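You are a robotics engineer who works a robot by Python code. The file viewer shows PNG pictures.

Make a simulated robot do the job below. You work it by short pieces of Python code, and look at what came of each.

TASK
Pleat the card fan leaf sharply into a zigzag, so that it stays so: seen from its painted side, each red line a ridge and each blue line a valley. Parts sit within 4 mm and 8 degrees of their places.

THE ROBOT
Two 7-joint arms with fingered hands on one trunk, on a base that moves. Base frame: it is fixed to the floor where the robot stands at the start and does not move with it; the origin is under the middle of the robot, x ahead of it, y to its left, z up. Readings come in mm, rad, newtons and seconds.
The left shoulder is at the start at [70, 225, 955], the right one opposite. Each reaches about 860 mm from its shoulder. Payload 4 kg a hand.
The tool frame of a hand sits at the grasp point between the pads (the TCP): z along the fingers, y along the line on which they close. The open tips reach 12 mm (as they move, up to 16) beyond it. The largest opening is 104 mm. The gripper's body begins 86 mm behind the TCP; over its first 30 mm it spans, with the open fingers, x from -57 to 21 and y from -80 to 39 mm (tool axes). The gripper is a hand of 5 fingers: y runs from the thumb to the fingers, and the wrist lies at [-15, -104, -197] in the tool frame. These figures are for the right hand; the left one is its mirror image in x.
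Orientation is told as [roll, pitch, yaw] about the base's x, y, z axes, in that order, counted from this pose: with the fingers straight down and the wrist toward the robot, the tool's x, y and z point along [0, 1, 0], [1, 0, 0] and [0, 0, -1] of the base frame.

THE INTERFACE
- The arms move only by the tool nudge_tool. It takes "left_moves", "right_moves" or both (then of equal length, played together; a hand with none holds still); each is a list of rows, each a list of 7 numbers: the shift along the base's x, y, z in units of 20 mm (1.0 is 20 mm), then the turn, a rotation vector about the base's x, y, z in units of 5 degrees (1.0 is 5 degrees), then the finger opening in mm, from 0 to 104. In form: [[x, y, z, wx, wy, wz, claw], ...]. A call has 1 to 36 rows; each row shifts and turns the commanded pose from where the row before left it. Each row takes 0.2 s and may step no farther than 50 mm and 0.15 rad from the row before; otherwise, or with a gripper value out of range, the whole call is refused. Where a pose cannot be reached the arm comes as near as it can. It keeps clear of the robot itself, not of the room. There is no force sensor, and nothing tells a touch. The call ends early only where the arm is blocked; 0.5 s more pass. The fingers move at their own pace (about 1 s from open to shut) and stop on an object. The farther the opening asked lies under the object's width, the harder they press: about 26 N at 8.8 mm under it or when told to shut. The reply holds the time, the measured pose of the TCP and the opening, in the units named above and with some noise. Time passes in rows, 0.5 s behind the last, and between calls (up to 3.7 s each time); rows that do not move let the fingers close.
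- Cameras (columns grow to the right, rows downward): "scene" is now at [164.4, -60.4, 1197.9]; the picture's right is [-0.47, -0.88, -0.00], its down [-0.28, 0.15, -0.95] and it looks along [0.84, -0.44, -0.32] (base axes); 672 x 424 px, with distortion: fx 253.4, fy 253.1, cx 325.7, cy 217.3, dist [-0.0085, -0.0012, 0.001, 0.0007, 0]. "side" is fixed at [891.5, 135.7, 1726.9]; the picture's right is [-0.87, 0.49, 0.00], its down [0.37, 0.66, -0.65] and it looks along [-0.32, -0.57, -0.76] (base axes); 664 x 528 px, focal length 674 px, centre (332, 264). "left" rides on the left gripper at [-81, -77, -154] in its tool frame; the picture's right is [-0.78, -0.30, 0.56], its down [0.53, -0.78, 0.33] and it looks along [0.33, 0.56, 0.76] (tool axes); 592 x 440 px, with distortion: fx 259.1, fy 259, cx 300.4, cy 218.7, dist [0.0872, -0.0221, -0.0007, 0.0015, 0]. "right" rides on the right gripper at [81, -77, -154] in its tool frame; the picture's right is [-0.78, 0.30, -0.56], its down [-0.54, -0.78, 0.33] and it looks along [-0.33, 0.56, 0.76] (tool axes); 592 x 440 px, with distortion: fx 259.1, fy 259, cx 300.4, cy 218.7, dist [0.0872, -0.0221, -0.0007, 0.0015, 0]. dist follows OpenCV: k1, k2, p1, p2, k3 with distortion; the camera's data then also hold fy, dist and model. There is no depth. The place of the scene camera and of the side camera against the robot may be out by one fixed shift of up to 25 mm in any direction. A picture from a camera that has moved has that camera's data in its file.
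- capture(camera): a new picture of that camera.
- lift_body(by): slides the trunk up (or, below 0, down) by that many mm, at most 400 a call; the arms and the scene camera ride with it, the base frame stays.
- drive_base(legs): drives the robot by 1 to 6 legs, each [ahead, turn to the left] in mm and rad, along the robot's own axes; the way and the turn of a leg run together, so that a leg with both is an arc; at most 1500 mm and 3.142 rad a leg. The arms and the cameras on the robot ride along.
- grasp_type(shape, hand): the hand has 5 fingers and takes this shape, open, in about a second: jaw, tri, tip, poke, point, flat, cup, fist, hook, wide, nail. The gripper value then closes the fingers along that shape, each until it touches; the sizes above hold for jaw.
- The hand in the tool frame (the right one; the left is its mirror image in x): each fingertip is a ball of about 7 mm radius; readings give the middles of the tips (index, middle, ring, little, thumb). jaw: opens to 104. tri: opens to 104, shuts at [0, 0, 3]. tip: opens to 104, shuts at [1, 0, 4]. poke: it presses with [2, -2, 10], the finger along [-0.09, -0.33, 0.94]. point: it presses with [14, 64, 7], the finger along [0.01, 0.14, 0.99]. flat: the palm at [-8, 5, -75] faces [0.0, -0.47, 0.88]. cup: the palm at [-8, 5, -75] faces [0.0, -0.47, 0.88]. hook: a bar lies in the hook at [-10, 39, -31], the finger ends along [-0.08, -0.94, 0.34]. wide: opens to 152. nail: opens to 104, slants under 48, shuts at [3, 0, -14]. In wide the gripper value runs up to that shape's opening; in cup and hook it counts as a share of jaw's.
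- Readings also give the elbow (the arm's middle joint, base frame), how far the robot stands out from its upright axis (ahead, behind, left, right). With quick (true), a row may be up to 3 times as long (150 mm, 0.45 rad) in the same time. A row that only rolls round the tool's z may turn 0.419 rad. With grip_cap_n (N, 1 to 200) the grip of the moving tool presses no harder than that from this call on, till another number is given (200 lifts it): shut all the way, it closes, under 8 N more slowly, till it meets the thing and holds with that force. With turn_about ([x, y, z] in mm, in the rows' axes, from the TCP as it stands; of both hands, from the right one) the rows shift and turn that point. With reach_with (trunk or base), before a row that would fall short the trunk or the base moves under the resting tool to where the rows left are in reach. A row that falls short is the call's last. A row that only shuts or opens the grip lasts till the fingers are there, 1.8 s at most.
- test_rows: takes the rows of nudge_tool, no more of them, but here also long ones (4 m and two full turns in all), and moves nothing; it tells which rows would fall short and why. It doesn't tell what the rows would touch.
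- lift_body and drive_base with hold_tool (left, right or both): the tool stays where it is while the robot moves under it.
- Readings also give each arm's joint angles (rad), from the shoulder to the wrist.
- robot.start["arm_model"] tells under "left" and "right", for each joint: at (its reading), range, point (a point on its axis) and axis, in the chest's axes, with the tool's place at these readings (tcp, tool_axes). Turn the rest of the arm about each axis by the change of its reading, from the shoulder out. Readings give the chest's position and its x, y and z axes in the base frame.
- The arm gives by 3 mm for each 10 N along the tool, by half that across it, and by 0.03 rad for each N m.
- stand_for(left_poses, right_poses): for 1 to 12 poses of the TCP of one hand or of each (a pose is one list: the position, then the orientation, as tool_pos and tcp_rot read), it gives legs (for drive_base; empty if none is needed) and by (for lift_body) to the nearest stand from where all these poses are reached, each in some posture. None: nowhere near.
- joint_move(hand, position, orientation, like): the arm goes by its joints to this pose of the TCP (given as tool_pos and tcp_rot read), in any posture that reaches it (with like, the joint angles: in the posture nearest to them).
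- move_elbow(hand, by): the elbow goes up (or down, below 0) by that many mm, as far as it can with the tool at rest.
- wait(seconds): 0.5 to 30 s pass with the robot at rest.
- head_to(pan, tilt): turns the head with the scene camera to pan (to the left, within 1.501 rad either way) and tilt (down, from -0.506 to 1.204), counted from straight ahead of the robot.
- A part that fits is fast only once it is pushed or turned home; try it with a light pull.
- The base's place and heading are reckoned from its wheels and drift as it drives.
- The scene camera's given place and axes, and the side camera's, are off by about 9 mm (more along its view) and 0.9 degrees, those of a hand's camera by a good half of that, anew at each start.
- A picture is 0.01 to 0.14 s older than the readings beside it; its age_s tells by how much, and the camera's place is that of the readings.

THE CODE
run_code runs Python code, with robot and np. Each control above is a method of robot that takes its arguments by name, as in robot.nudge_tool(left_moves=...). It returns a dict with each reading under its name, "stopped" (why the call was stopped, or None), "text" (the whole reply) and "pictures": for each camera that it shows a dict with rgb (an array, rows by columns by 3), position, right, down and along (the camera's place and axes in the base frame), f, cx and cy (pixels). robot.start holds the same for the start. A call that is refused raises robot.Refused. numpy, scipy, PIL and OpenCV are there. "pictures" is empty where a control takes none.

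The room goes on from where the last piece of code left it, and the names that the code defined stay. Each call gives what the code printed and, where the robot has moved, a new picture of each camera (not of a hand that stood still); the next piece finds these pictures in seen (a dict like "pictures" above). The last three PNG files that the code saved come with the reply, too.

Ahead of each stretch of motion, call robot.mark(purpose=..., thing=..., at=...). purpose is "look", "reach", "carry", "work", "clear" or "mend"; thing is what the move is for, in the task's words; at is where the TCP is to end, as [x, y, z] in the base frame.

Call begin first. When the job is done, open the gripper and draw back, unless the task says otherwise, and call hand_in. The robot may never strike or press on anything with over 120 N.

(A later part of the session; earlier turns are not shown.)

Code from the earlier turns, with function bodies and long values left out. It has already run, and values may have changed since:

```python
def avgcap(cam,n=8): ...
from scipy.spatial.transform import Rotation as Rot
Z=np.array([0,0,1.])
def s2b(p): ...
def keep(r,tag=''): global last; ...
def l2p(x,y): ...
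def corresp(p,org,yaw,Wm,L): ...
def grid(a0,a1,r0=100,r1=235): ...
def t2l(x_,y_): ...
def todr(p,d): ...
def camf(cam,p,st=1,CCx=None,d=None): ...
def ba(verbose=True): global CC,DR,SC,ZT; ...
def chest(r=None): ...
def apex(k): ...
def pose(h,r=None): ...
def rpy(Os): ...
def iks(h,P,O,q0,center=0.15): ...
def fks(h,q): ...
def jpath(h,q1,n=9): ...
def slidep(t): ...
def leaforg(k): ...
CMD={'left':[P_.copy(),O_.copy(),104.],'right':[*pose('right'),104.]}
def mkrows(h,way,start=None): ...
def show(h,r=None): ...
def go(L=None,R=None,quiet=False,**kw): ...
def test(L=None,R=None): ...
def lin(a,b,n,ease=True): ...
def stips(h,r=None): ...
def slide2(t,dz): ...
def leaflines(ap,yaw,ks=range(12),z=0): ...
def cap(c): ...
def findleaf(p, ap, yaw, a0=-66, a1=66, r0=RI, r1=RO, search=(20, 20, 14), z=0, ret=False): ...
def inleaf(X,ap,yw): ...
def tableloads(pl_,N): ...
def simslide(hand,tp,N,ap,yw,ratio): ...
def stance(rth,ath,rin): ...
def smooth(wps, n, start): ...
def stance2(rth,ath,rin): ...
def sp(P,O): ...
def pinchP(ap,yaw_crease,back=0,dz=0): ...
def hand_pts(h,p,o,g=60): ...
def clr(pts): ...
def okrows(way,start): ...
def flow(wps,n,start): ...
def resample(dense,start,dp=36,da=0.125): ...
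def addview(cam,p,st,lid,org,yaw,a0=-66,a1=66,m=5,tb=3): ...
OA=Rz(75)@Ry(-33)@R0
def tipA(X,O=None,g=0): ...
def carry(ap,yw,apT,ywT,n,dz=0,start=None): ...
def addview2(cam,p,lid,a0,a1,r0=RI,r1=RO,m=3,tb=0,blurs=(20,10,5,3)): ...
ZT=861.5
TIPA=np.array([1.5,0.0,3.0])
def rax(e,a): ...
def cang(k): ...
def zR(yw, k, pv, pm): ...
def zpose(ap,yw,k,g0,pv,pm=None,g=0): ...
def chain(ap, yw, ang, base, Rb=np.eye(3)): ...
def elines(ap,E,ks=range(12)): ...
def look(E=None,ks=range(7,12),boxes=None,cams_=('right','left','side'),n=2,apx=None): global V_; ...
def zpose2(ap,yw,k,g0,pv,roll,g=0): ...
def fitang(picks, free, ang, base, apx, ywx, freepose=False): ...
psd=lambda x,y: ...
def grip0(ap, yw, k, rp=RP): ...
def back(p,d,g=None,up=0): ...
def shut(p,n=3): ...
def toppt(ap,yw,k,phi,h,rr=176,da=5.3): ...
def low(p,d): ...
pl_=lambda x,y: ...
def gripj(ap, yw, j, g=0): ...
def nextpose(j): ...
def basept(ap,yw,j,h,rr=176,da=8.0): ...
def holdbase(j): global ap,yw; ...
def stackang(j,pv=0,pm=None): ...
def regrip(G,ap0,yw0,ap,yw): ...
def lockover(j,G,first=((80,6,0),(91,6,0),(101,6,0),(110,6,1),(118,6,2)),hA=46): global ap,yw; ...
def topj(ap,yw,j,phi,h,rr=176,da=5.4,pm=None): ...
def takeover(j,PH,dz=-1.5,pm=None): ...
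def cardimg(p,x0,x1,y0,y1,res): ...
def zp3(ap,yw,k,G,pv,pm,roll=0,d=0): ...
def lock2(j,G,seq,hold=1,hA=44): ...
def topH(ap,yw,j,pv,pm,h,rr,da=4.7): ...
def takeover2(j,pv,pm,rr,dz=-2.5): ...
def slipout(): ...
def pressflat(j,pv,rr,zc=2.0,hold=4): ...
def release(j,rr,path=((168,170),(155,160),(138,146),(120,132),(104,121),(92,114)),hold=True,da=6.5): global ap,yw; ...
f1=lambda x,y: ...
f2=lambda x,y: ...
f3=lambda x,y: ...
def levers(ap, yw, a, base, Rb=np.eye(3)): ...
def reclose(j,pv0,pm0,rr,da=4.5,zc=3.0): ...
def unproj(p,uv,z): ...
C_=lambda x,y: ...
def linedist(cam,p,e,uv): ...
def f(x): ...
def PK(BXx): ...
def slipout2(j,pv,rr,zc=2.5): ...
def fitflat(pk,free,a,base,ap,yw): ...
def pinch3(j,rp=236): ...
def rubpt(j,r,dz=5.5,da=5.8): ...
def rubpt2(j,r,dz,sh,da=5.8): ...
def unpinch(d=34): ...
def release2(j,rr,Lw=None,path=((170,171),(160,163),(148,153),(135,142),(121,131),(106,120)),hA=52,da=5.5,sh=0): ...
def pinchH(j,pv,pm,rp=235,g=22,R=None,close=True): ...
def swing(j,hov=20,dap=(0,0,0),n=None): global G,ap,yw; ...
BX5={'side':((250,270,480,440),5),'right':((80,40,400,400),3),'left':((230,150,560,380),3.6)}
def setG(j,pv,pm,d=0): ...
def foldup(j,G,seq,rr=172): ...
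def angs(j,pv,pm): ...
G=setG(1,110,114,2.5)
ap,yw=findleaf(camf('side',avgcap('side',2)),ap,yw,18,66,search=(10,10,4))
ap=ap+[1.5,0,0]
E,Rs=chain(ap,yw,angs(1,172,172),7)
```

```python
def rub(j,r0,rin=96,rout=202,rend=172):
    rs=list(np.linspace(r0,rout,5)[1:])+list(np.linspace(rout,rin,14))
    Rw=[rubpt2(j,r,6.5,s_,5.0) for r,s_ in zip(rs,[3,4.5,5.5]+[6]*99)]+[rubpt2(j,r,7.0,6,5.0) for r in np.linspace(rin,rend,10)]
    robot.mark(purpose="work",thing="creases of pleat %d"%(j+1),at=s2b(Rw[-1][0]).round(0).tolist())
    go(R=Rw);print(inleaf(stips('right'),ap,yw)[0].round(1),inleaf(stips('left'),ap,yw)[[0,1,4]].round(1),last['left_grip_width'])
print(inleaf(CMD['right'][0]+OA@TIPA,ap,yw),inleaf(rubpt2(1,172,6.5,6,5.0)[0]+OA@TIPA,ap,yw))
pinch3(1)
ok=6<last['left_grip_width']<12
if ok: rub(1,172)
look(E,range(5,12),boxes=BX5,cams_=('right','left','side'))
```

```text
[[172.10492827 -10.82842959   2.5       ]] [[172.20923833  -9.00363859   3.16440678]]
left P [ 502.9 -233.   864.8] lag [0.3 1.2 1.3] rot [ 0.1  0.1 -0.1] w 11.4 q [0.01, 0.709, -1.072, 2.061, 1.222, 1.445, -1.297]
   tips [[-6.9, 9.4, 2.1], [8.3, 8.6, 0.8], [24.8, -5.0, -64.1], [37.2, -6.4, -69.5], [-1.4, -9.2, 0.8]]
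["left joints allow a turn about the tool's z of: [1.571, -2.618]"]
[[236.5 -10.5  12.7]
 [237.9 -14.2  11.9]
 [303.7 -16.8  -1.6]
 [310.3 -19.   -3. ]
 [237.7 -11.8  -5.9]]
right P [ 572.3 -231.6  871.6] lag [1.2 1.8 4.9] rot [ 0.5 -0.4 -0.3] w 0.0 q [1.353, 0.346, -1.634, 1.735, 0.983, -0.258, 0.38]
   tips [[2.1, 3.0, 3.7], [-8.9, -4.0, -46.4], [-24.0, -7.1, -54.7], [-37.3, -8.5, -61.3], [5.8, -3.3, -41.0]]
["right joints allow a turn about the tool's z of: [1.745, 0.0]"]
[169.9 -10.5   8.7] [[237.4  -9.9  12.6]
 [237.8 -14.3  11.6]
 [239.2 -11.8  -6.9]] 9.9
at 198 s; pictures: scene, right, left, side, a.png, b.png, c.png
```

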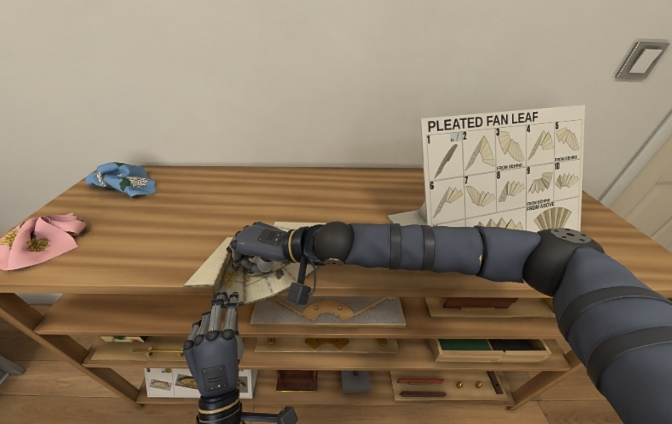

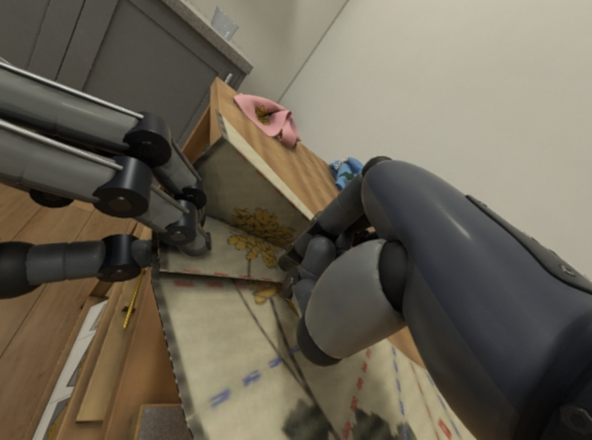

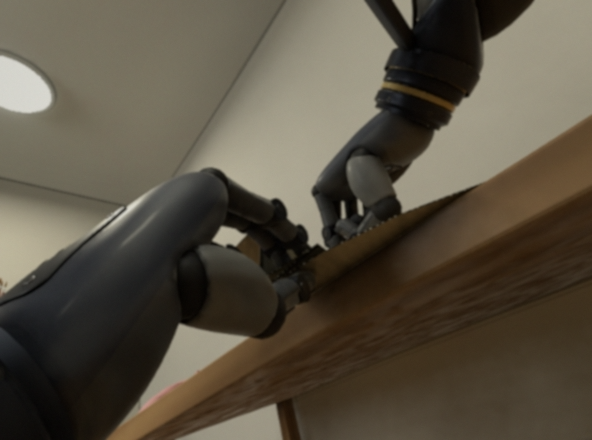

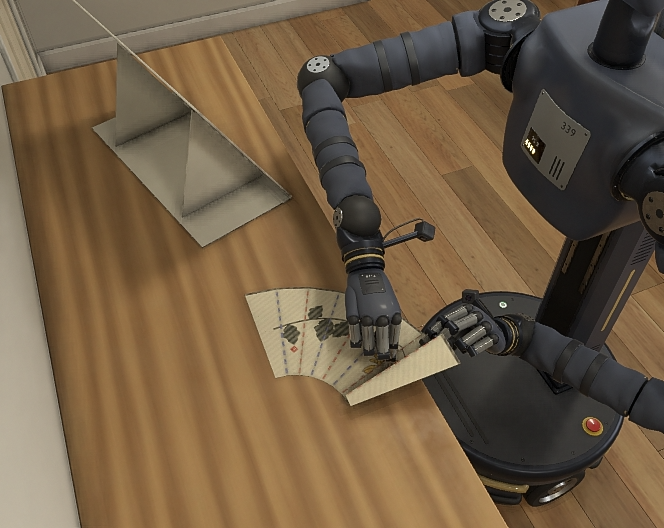

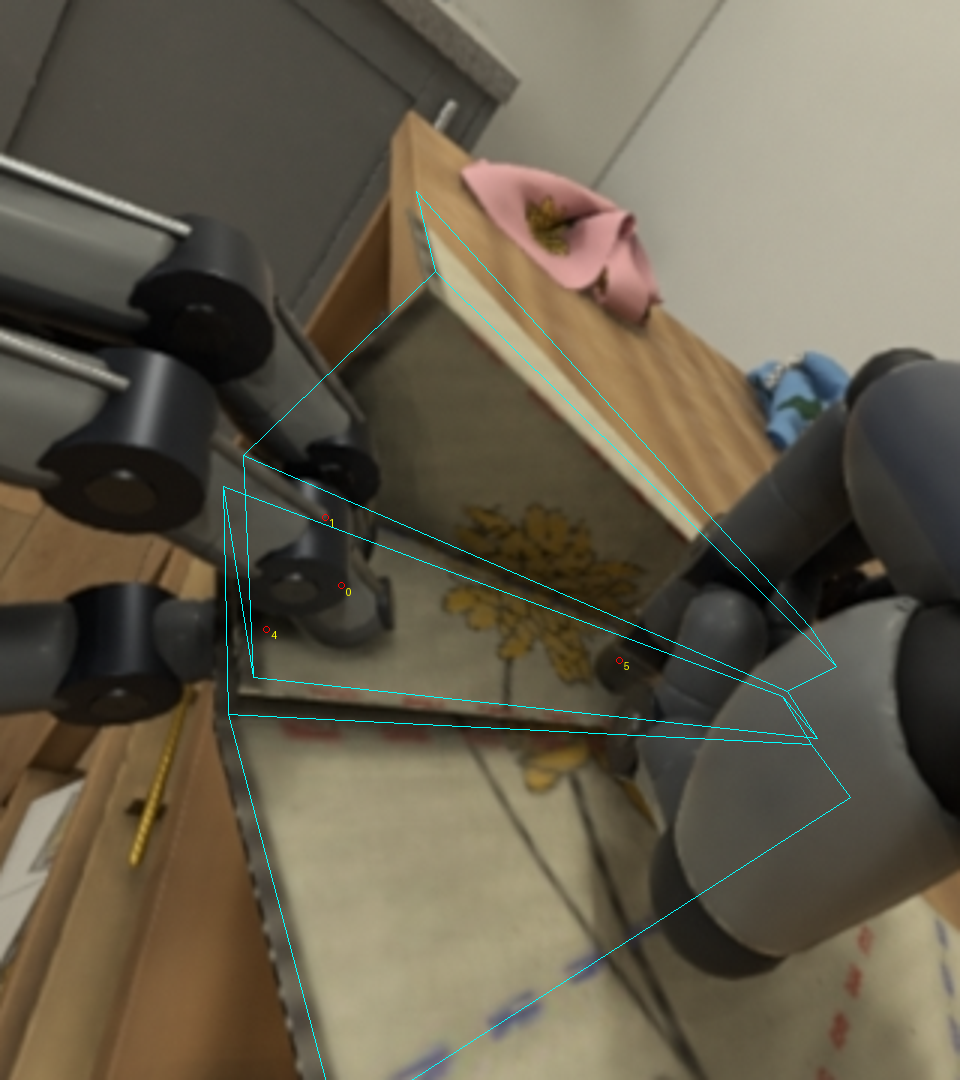

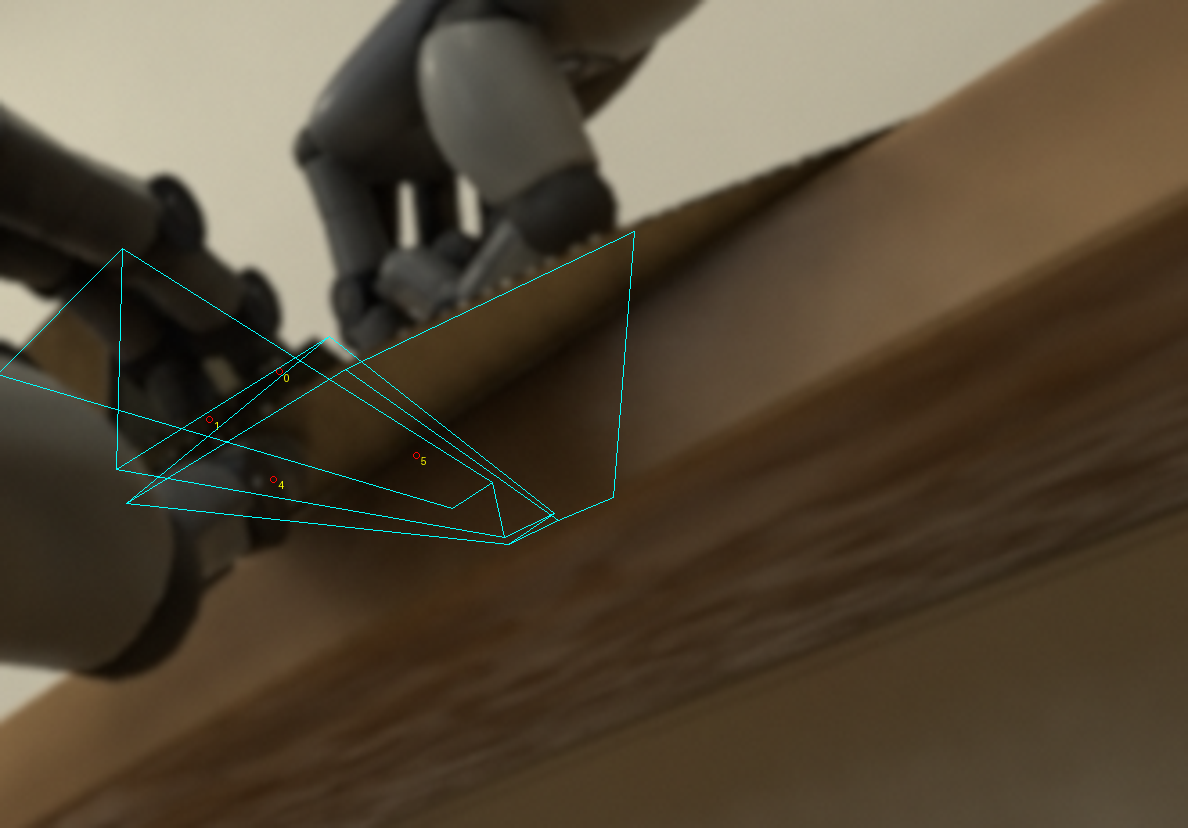

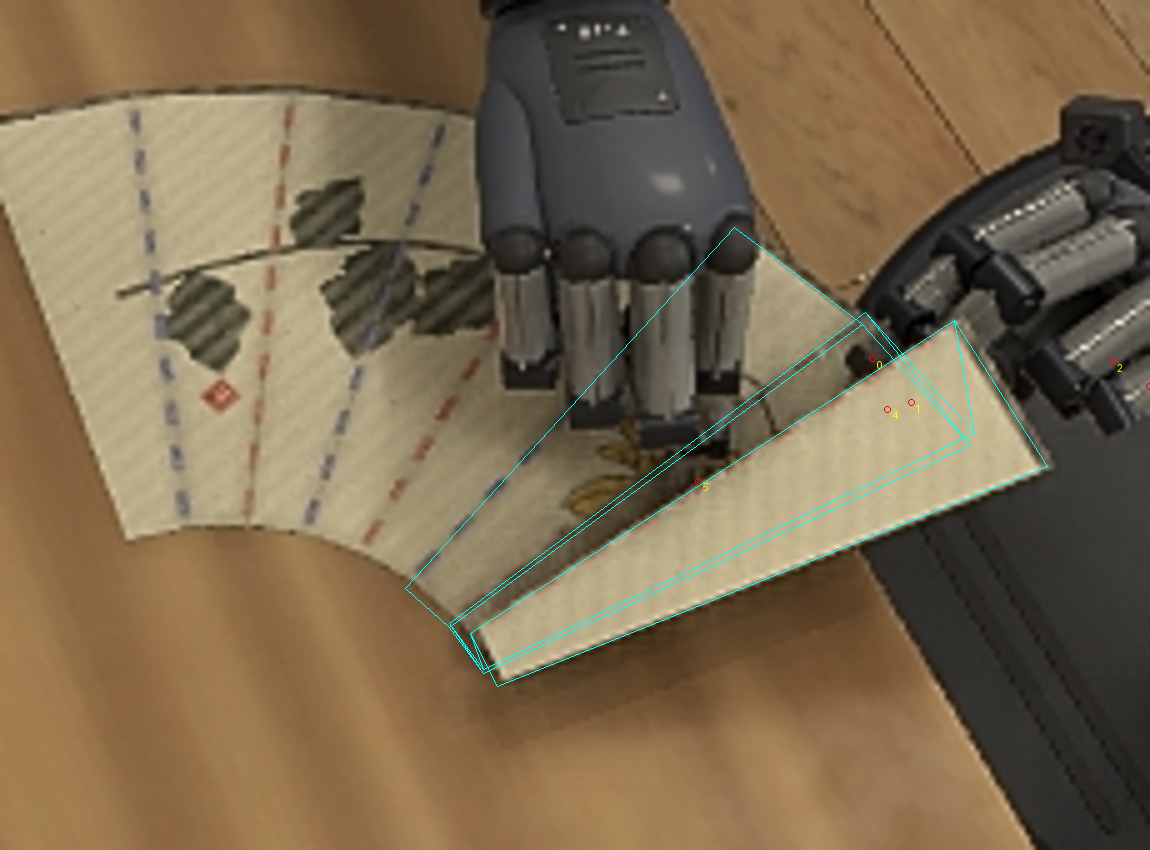

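```python
ap,yw=findleaf(V_['side'],ap,yw,18,66,search=(5,5,2));ap=ap+[1.5,0,0]
release2(1,170,unpinch(),sh=16,hA=54)
ap,yw=findleaf(camf('side',avgcap('side',2)),ap,yw,18,66,search=(10,10,4));ap=ap+[1.5,0,0]
a=angs(1,95,106);E,Rs=chain(ap,yw,a,7)
BX6={'side':((250,270,500,440),5),'right':((60,40,400,400),3),'left':((160,130,520,380),3.4)}
look(E,range(5,12),boxes=BX6,cams_=('right','left','side'))
```

```text
leaf [ 735.29 -195.89 -158.61] inl 0.69
left P [ 469.2 -240.4  865.8] lag [ 0.1 -0.5  2.3] rot [ 0.1  0.1 -0.1] w 23.4 q [-0.058, 0.714, -1.105, 2.11, 1.147, 1.48, -1.333]
   tips [[-9.1, 17.4, 4.5], [8.6, 17.7, 4.4], [24.3, -6.6, -56.1], [35.8, -7.8, -62.5], [-0.8, -19.3, 2.9]]
right P [ 573.9 -217.1  919. ] lag [-1.2  2.1  1. ] rot [ 0.2  0.  -0.1] w 0.0 q [1.461, 0.309, -1.616, 1.733, 1.093, -0.309, 0.386]
   tips [[1.8, 1.1, 3.0], [-8.9, -4.0, -46.4], [-24.0, -7.1, -54.7], [-37.3, -8.5, -61.3], [5.8, -3.3, -41.0]]
["left joints allow a turn about the tool's z of: [1.396, -2.094]", "right joints allow a turn about the tool's z of: [2.967, 0.0]"]
leaf [ 730.8  -195.04 -158.99] inl 0.59
at 201 s; pictures: scene, right, left, side, a.png, b.png, c.png
```

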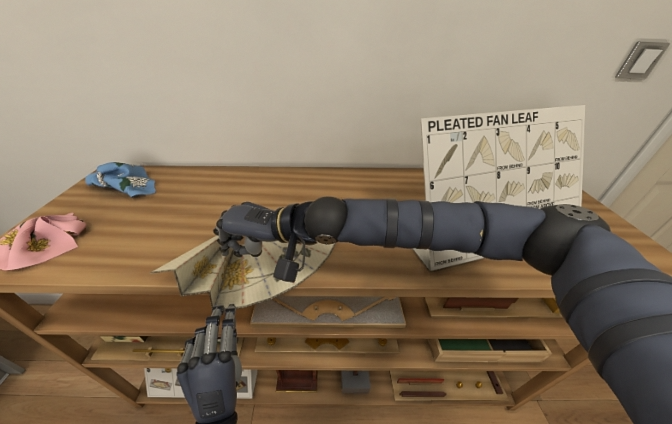

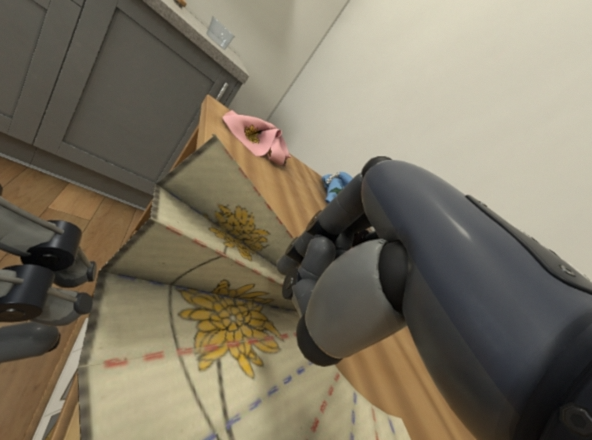

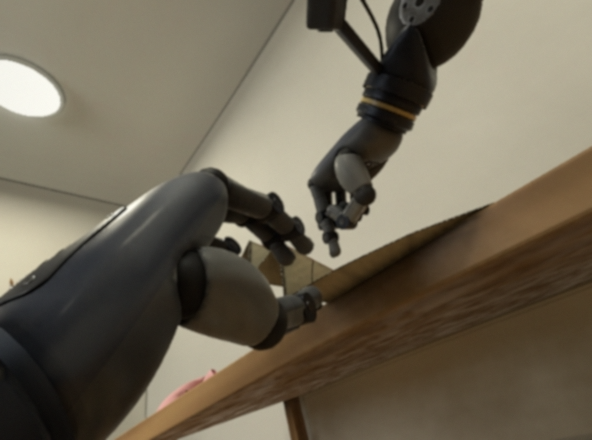

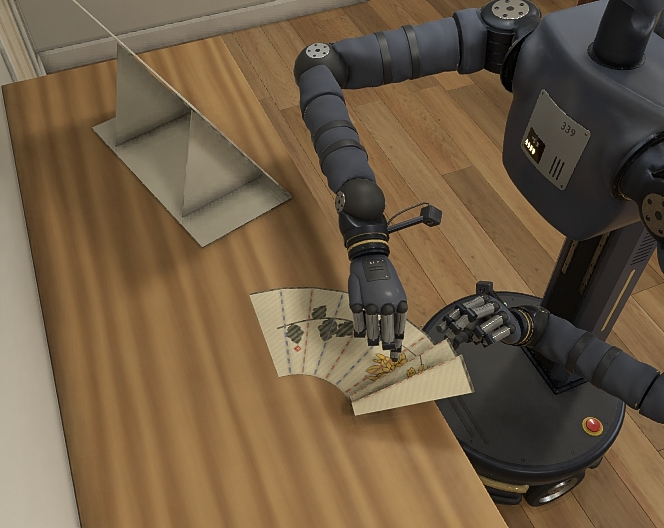

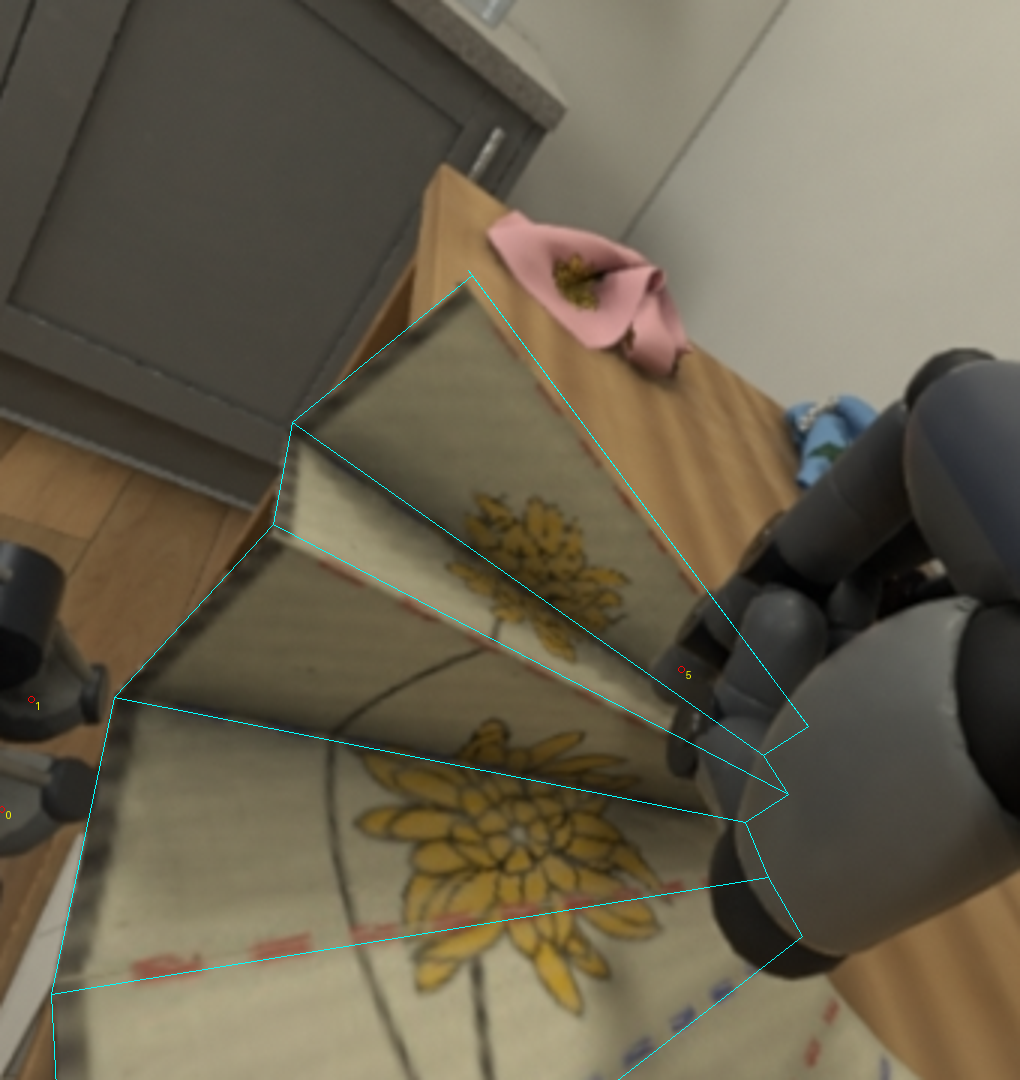

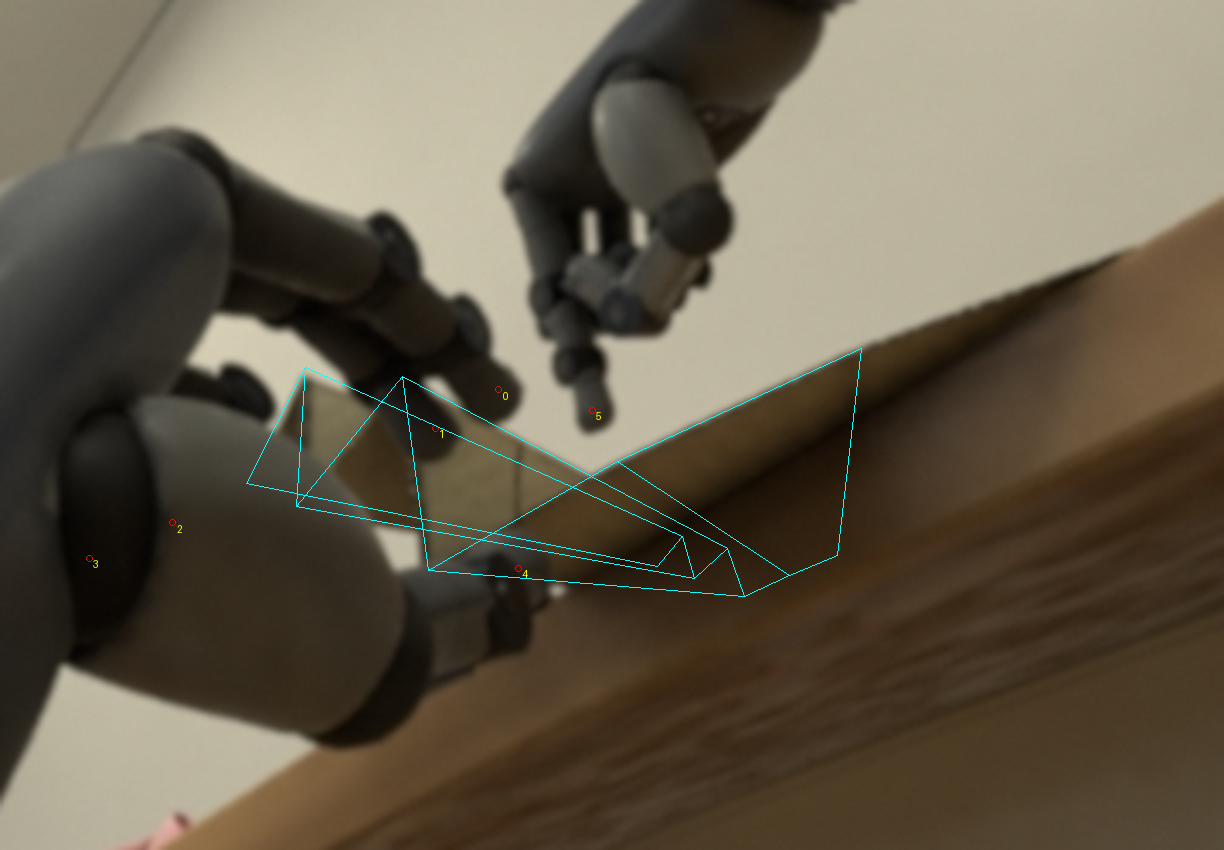

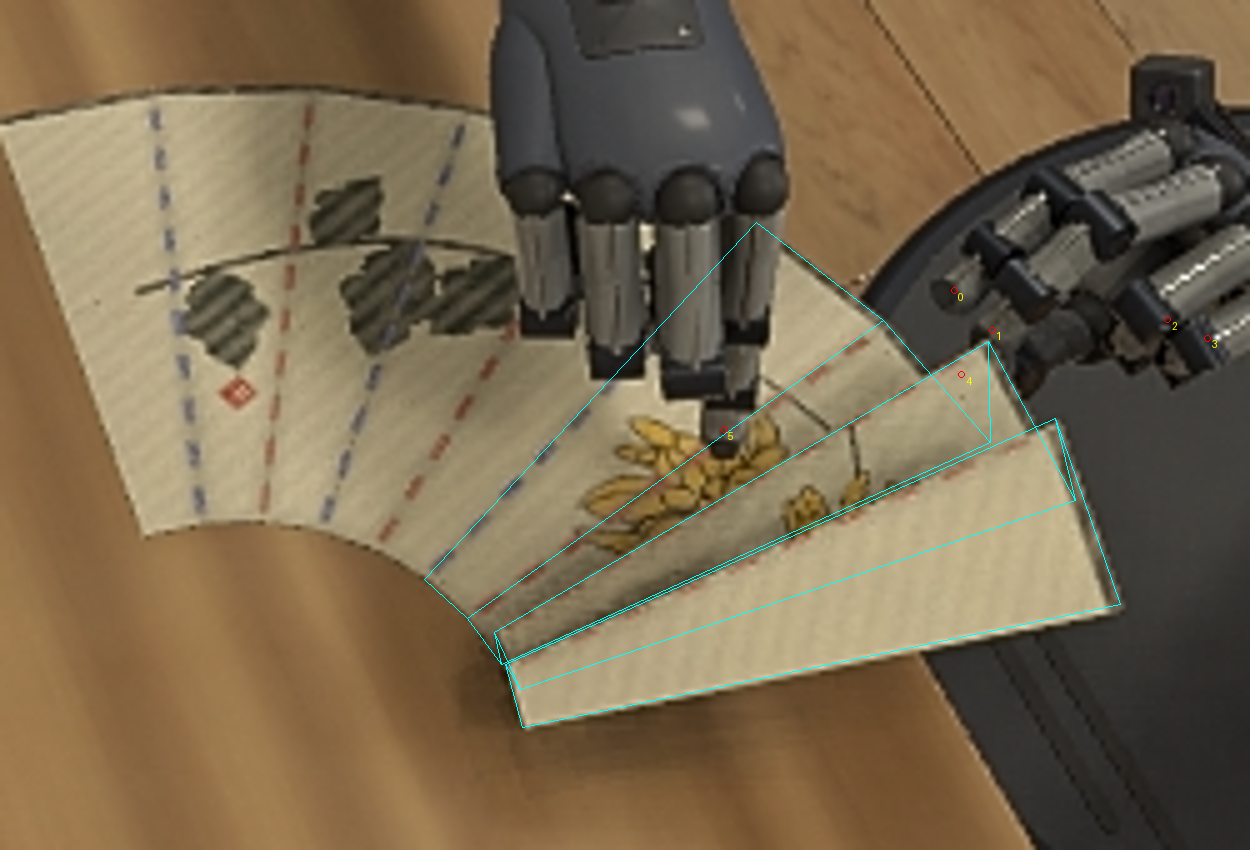

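```python
R_,L_,S_=PK(BX6)
pk=[(V_['right'],7,250,R_(113,698)),(V_['right'],6,250,R_(53,986)),(V_['right'],8,250,R_(273,534)),(V_['right'],9,250,R_(291,428)),(V_['right'],10,250,R_(469,281)),
(V_['side'],11,250,S_(1124,610)),(V_['side'],11,85,S_(527,730)),(V_['side'],10,250,S_(1057,425)),(V_['side'],8,250,S_(989,346)),
(V_['left'],10,250,L_(306,373)),(V_['left'],5,250,L_(861,346))]
a2,p2,Rb=fitang(pk,[7,8,9,10],a,7,ap,yw,freepose=1.0);print(levers(ap,yw,a2,7))
from scipy.optimize import minimize
def statics(j,pv,pm,k=2.8,rest=102.5):
    # hanging part beyond the held panel, with the shelf under it
    ks=list(range(11-2*j,11));a0=np.zeros(11)
    for q in ks: a0[q]=rest*(1 if q%2 else -1)
    if j<5: a0[9-2*j]=pv;a0[10-2*j]=-pm
    def EE(x):
        a=a0.copy();a[ks]+=x;return chain(np.zeros(3),0,a,max(9-2*j,1))[0],a
    def en(x):
        E,_=EE(x);return (x**2).sum()/2/k+sum(181*(E[i-1,2]+E[i,2])/2 for i in range(12-2*j,12))/38*57.3
    s=minimize(en,np.zeros(len(ks)),constraints={'type':'ineq','fun':lambda x:EE(x)[0][12-2*j:,2]*250},method='SLSQP')
    E,a=EE(s.x);return a,E
for j_,pv,pm in ((2,0,0),(2,90,90),(3,0,0),(3,90,90),(3,90,110),(3,172,172),(4,0,0),(4,90,90),(4,90,110),(4,172,172)):
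    a_,E_=statics(j_,pv,pm);print(j_,pv,pm,a_[1:].round(0),(E_[11-2*j_:,2]*250).round(0))
```

```text
angles [ 9.710e+01 -1.075e+02  1.006e+02 -1.205e+02  4.000e-01 -0.000e+00
 -7.000e-01 -9.000e-01 -1.000e-01 -2.000e-01] res [ 0.6 -0.   0.3  1.3 -0.7 -0.9 -0.5  0.1  0.  -0.5 -0.6  0.1 -0.5 -0.
 -0.2 -0.2 -0.6 -0.7 -0.3 -0.1 -1.5  0.7]
{7: -2.402740748501261, 8: -2.7576756038161445, 9: -0.45897592605102133, 10: -0.38856004194157917}
2 0 0 [   0.    0.    0.    0.    0.    0.   95. -111.  101. -104.] [ 0. 52. 37. 87. 68.]
2 90 90 [   0.    0.    0.    0.   90.  -90.   95. -110.  101. -104.] [ 51. 101.  84. 130. 107.]
3 0 0 [   0.    0.    0.    0.   81. -121.   92. -108.  100. -103.] [ 0. 51. 18. 57. 13. 47.  0.]
3 90 90 [   0.    0.   90.  -90.   78. -122.   89. -108.   99. -103.] [51. 99. 61. 91. 43. 64. 13.]
3 90 110 [   0.    0.   90. -110.   84. -115.   95. -105.  102. -102.] [33. 78. 37. 68. 21. 49. -0.]
3 172 172 [   0.    0.  172. -172.   81. -122.   91. -108.  100. -103.] [ 7. 58. 24. 62. 16. 48.  0.]
4 0 0 [   0.    0.   81. -122.   92. -106.  102. -100.  106. -100.] [ 0. 51. 17. 56. 12. 47.  3. 42. -0.]
4 90 90 [  90.  -90.   79. -122.   90. -107.  100. -101.  105. -101.] [51. 99. 62. 94. 47. 72. 23. 49.  0.]
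4 90 110 [  90. -110.   83. -115.   96. -102.  105.  -98.  108.  -99.] [33. 78. 35. 66. 19. 51.  5. 42.  0.]
4 172 172 [ 172. -172.   80. -122.   92. -107.  102. -100.  106. -100.] [ 7. 58. 23. 62. 17. 51.  6. 43.  0.]
at 201 s; pictures: none, as the robot has not moved
```

```python
G=pinchH(2,0,0,g=20)
ap,yw=findleaf(camf('side',avgcap('side',2)),ap,yw,18,66,search=(5,5,2));ap=ap+[1.5,0,0]
a=angs(2,0,0);a[7]=97;a[8]=-107.5;E,Rs=chain(ap,yw,a,7)
look(E,range(5,12),boxes={**BX6,'scene':((140,210,340,330),6)},cams_=('right','scene','side'))
```

```text
left P [ 497.2 -231.4  862.9] lag [-0.1  1.3  1.9] rot [ 0.1  0.1 -0. ] w 0.0 q [0.003, 0.721, -1.082, 2.063, 1.21, 1.456, -1.285]
   tips [[-5.9, 3.8, 3.5], [9.1, 3.6, 2.9], [24.5, -6.4, -60.5], [36.3, -8.5, -66.6], [-0.4, -6.7, 2.1]]
["left joints allow a turn about the tool's z of: [1.571, -2.618]"]
[[234.4 -10.8   5.2]
 [235.2 -14.4   5. ]
 [299.5 -16.9  -4.9]
 [306.8 -18.9  -7. ]
 [235.8 -12.1  -5.3]]
leaf [ 730.99 -191.33 -158.25] inl 0.6
at 204 s; pictures: scene, left, side, a.png, b.png, c.png
```

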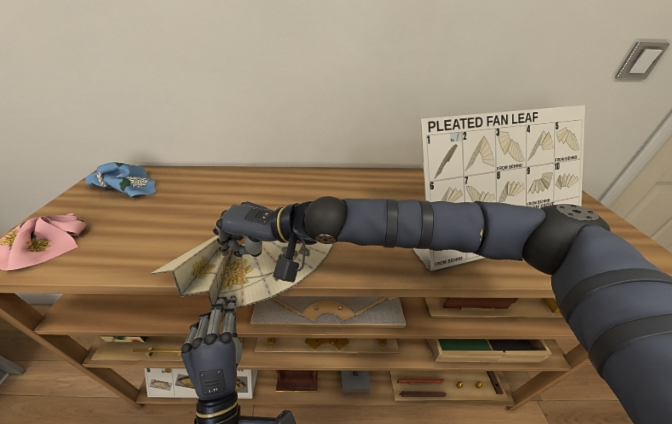

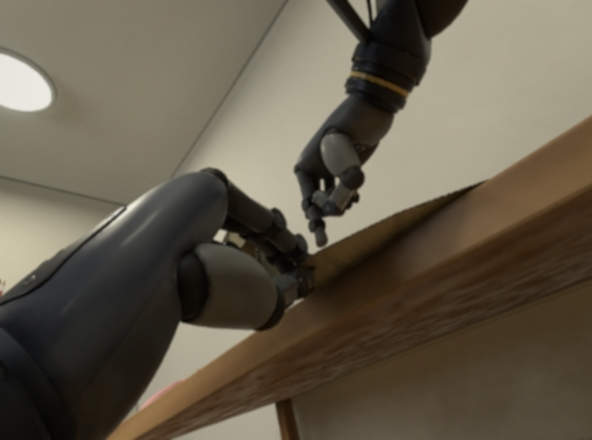

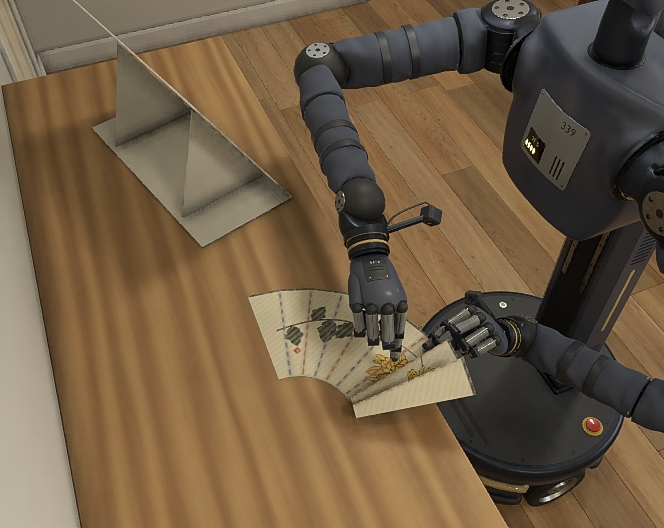

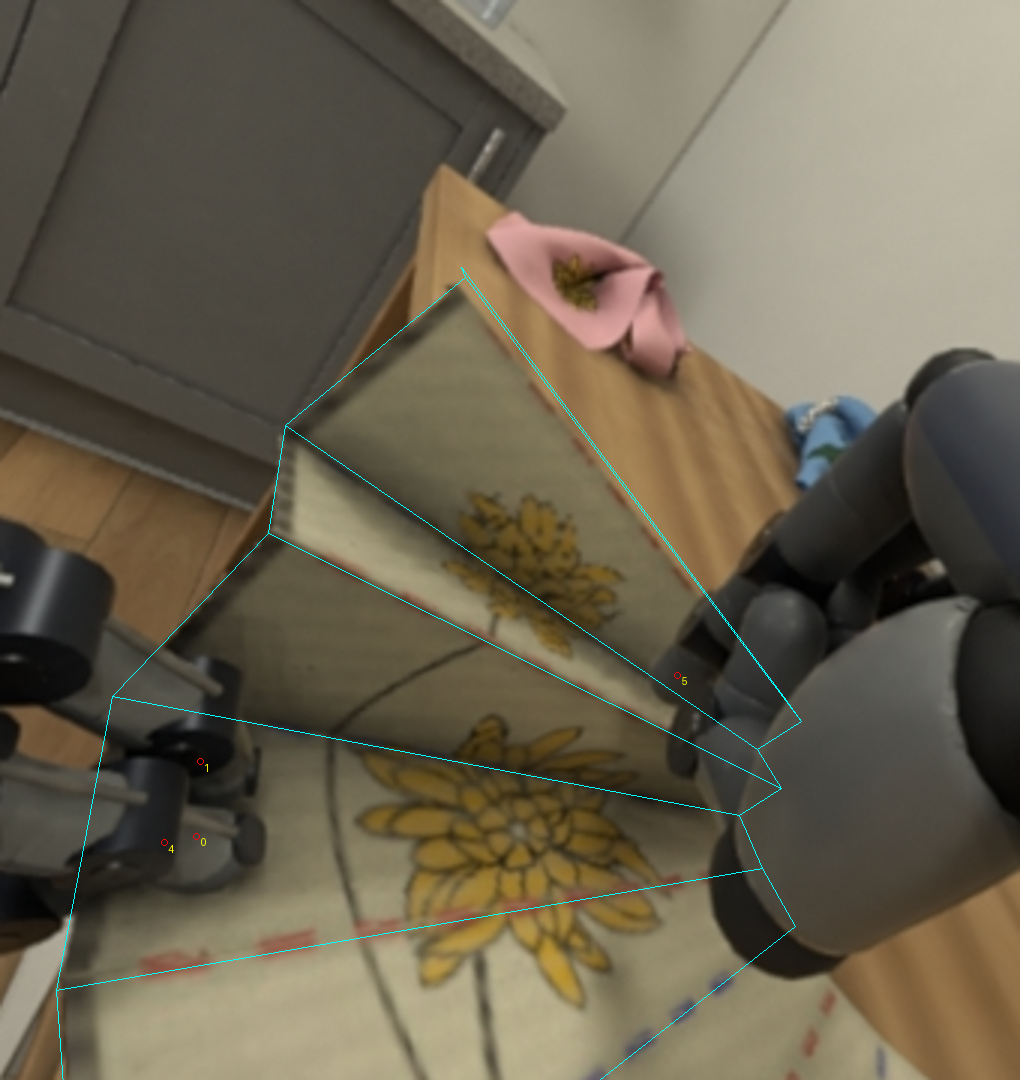

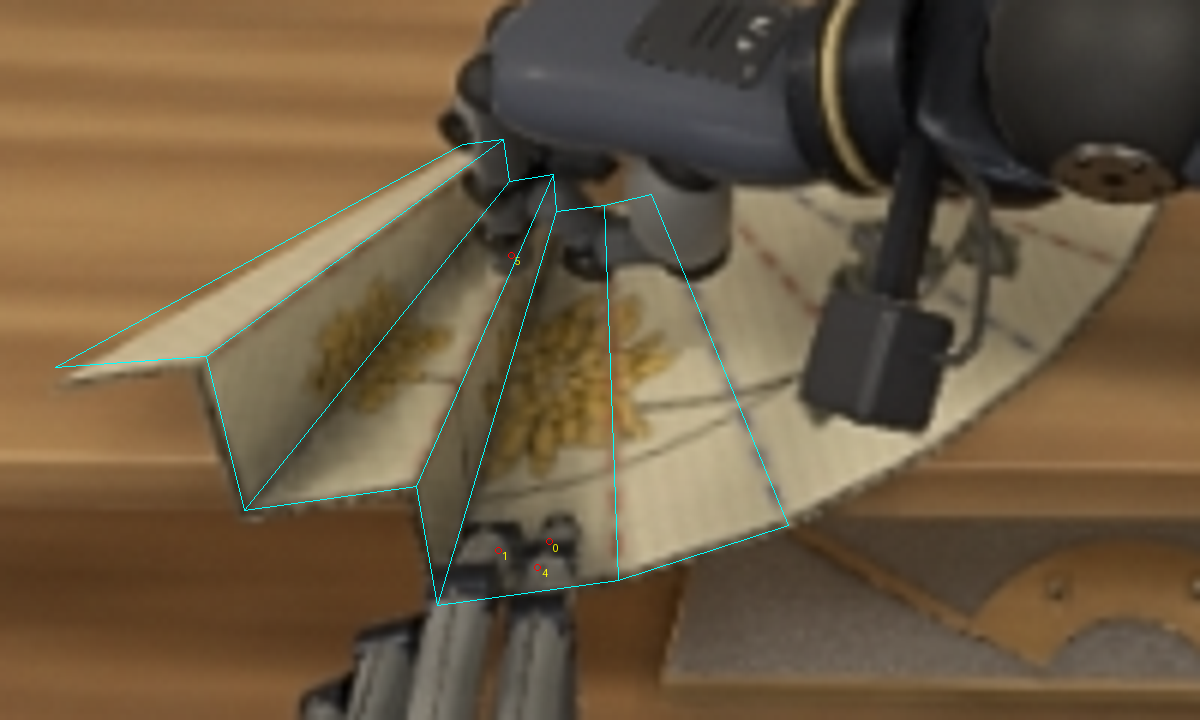

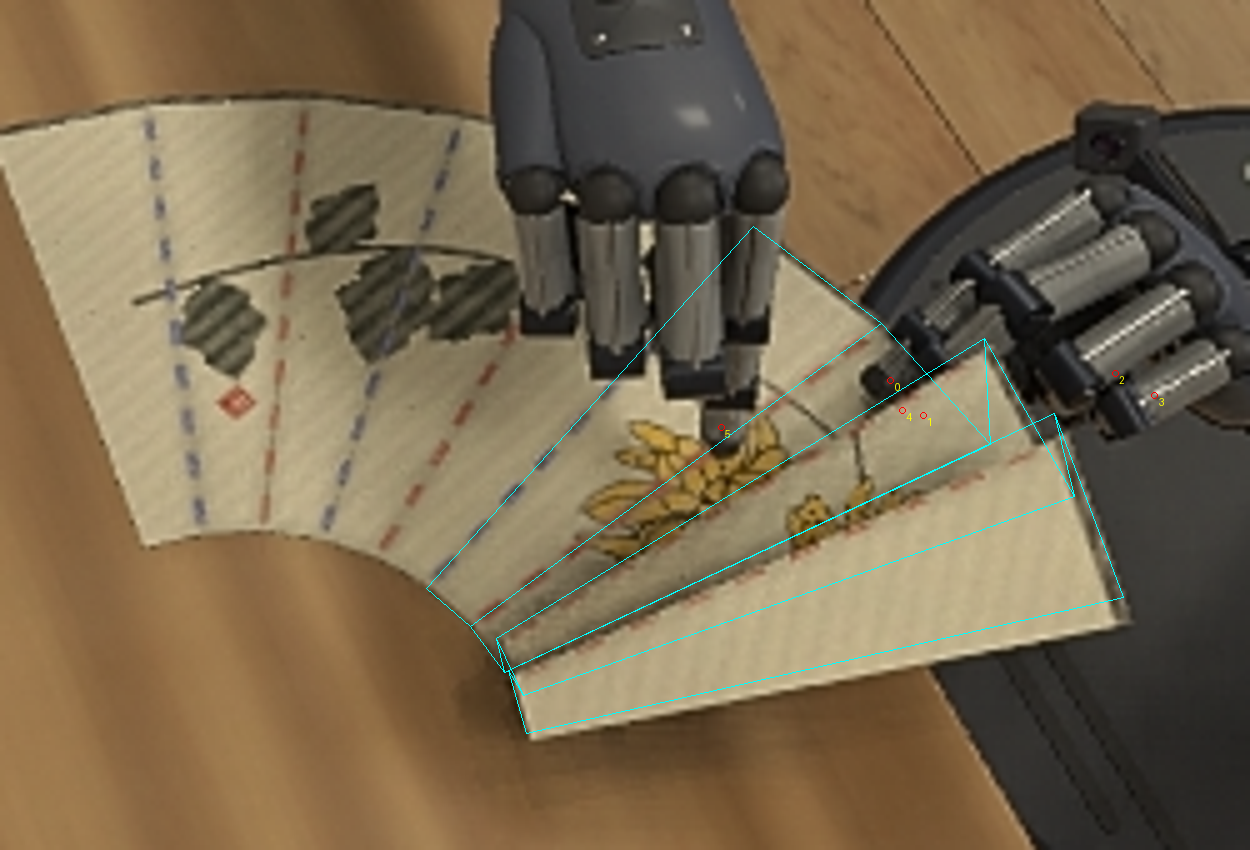

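```python
G=setG(2,0,0)
def swing(j,hov=20,dap=(0,0,0),n=None,a0=None):
    global ap,yw,G
    apT,ywT=nextpose(j);apT=apT+np.array(dap,float)
    n=n or int(np.ceil(abs(ywT-yw)/5.0))+1
    Lw=carry(ap,yw,apT,ywT,n)
    r0=CMD['right'];xb=basept(apT,ywT,j,0,rr=172,da=8.2);x0=r0[0]+OA@TIPA
    Rw=[r0]+flow([tipA(np.r_[xb[:2]*0.8+x0[:2]*0.2,x0[2]-10],g=104),tipA(xb+Z*hov,g=104)],n-1,r0)
    robot.mark(purpose="carry",thing="fan leaf",at=s2b(Lw[-1][0]).round(0).tolist())
    go(L=Lw,R=Rw);G=regrip(G,ap,yw,apT,ywT)
    ap,yw=findleaf(camf('side',avgcap('side',2)),apT,ywT,cang(11-2*j) if a0 is None else a0,66,search=(10,10,4));ap=ap+[1.5,0,0]
    print('planned',apT,ywT)
swing(2,hov=20,dap=(2,0,0),a0=cang(6))
E,Rs=chain(ap,yw,a,7)
BX7={'side':((250,290,500,480),5),'right':((60,40,400,400),3),'left':((160,130,560,380),3.2)}
look(E,range(2,12),boxes=BX7,cams_=('right','left','side'))
```

```text
G [[238.8 -11.8  -0.5]] [[238.  -11.9  -0.5]] [ 0.  -0.7  0. ]
left P [ 506.8 -134.9  860.4] lag [-0.4  0.2 -0.6] rot [ 0.1 -0.1 -0.2] w 0.0 q [0.03, 1.22, -1.052, 1.983, 1.173, 1.421, -0.52]
   tips [[-7.5, 4.1, 3.8], [9.1, 3.6, 2.9], [25.4, -4.9, -66.3], [36.6, -6.5, -70.7], [-0.4, -6.7, 2.1]]
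right P [ 567.3 -230.9  883.9] lag [-1.4  1.5 -0.1] rot [ 0.2  0.  -0. ] w 0.0 q [1.367, 0.347, -1.613, 1.759, 1.0, -0.295, 0.384]
   tips [[1.8, 1.1, 3.0], [-8.9, -4.0, -46.4], [-24.0, -7.1, -54.7], [-37.3, -8.5, -61.3], [5.8, -3.3, -41.0]]
["left joints allow a turn about the tool's z of: [2.269, -1.92]", "right joints allow a turn about the tool's z of: [1.745, 0.0]"]
leaf [ 736.07 -198.06 -183.95] inl 0.42
planned [ 737.  -200.   861.5] -184
at 206 s; pictures: scene, right, left, side, a.png, b.png, c.png
```

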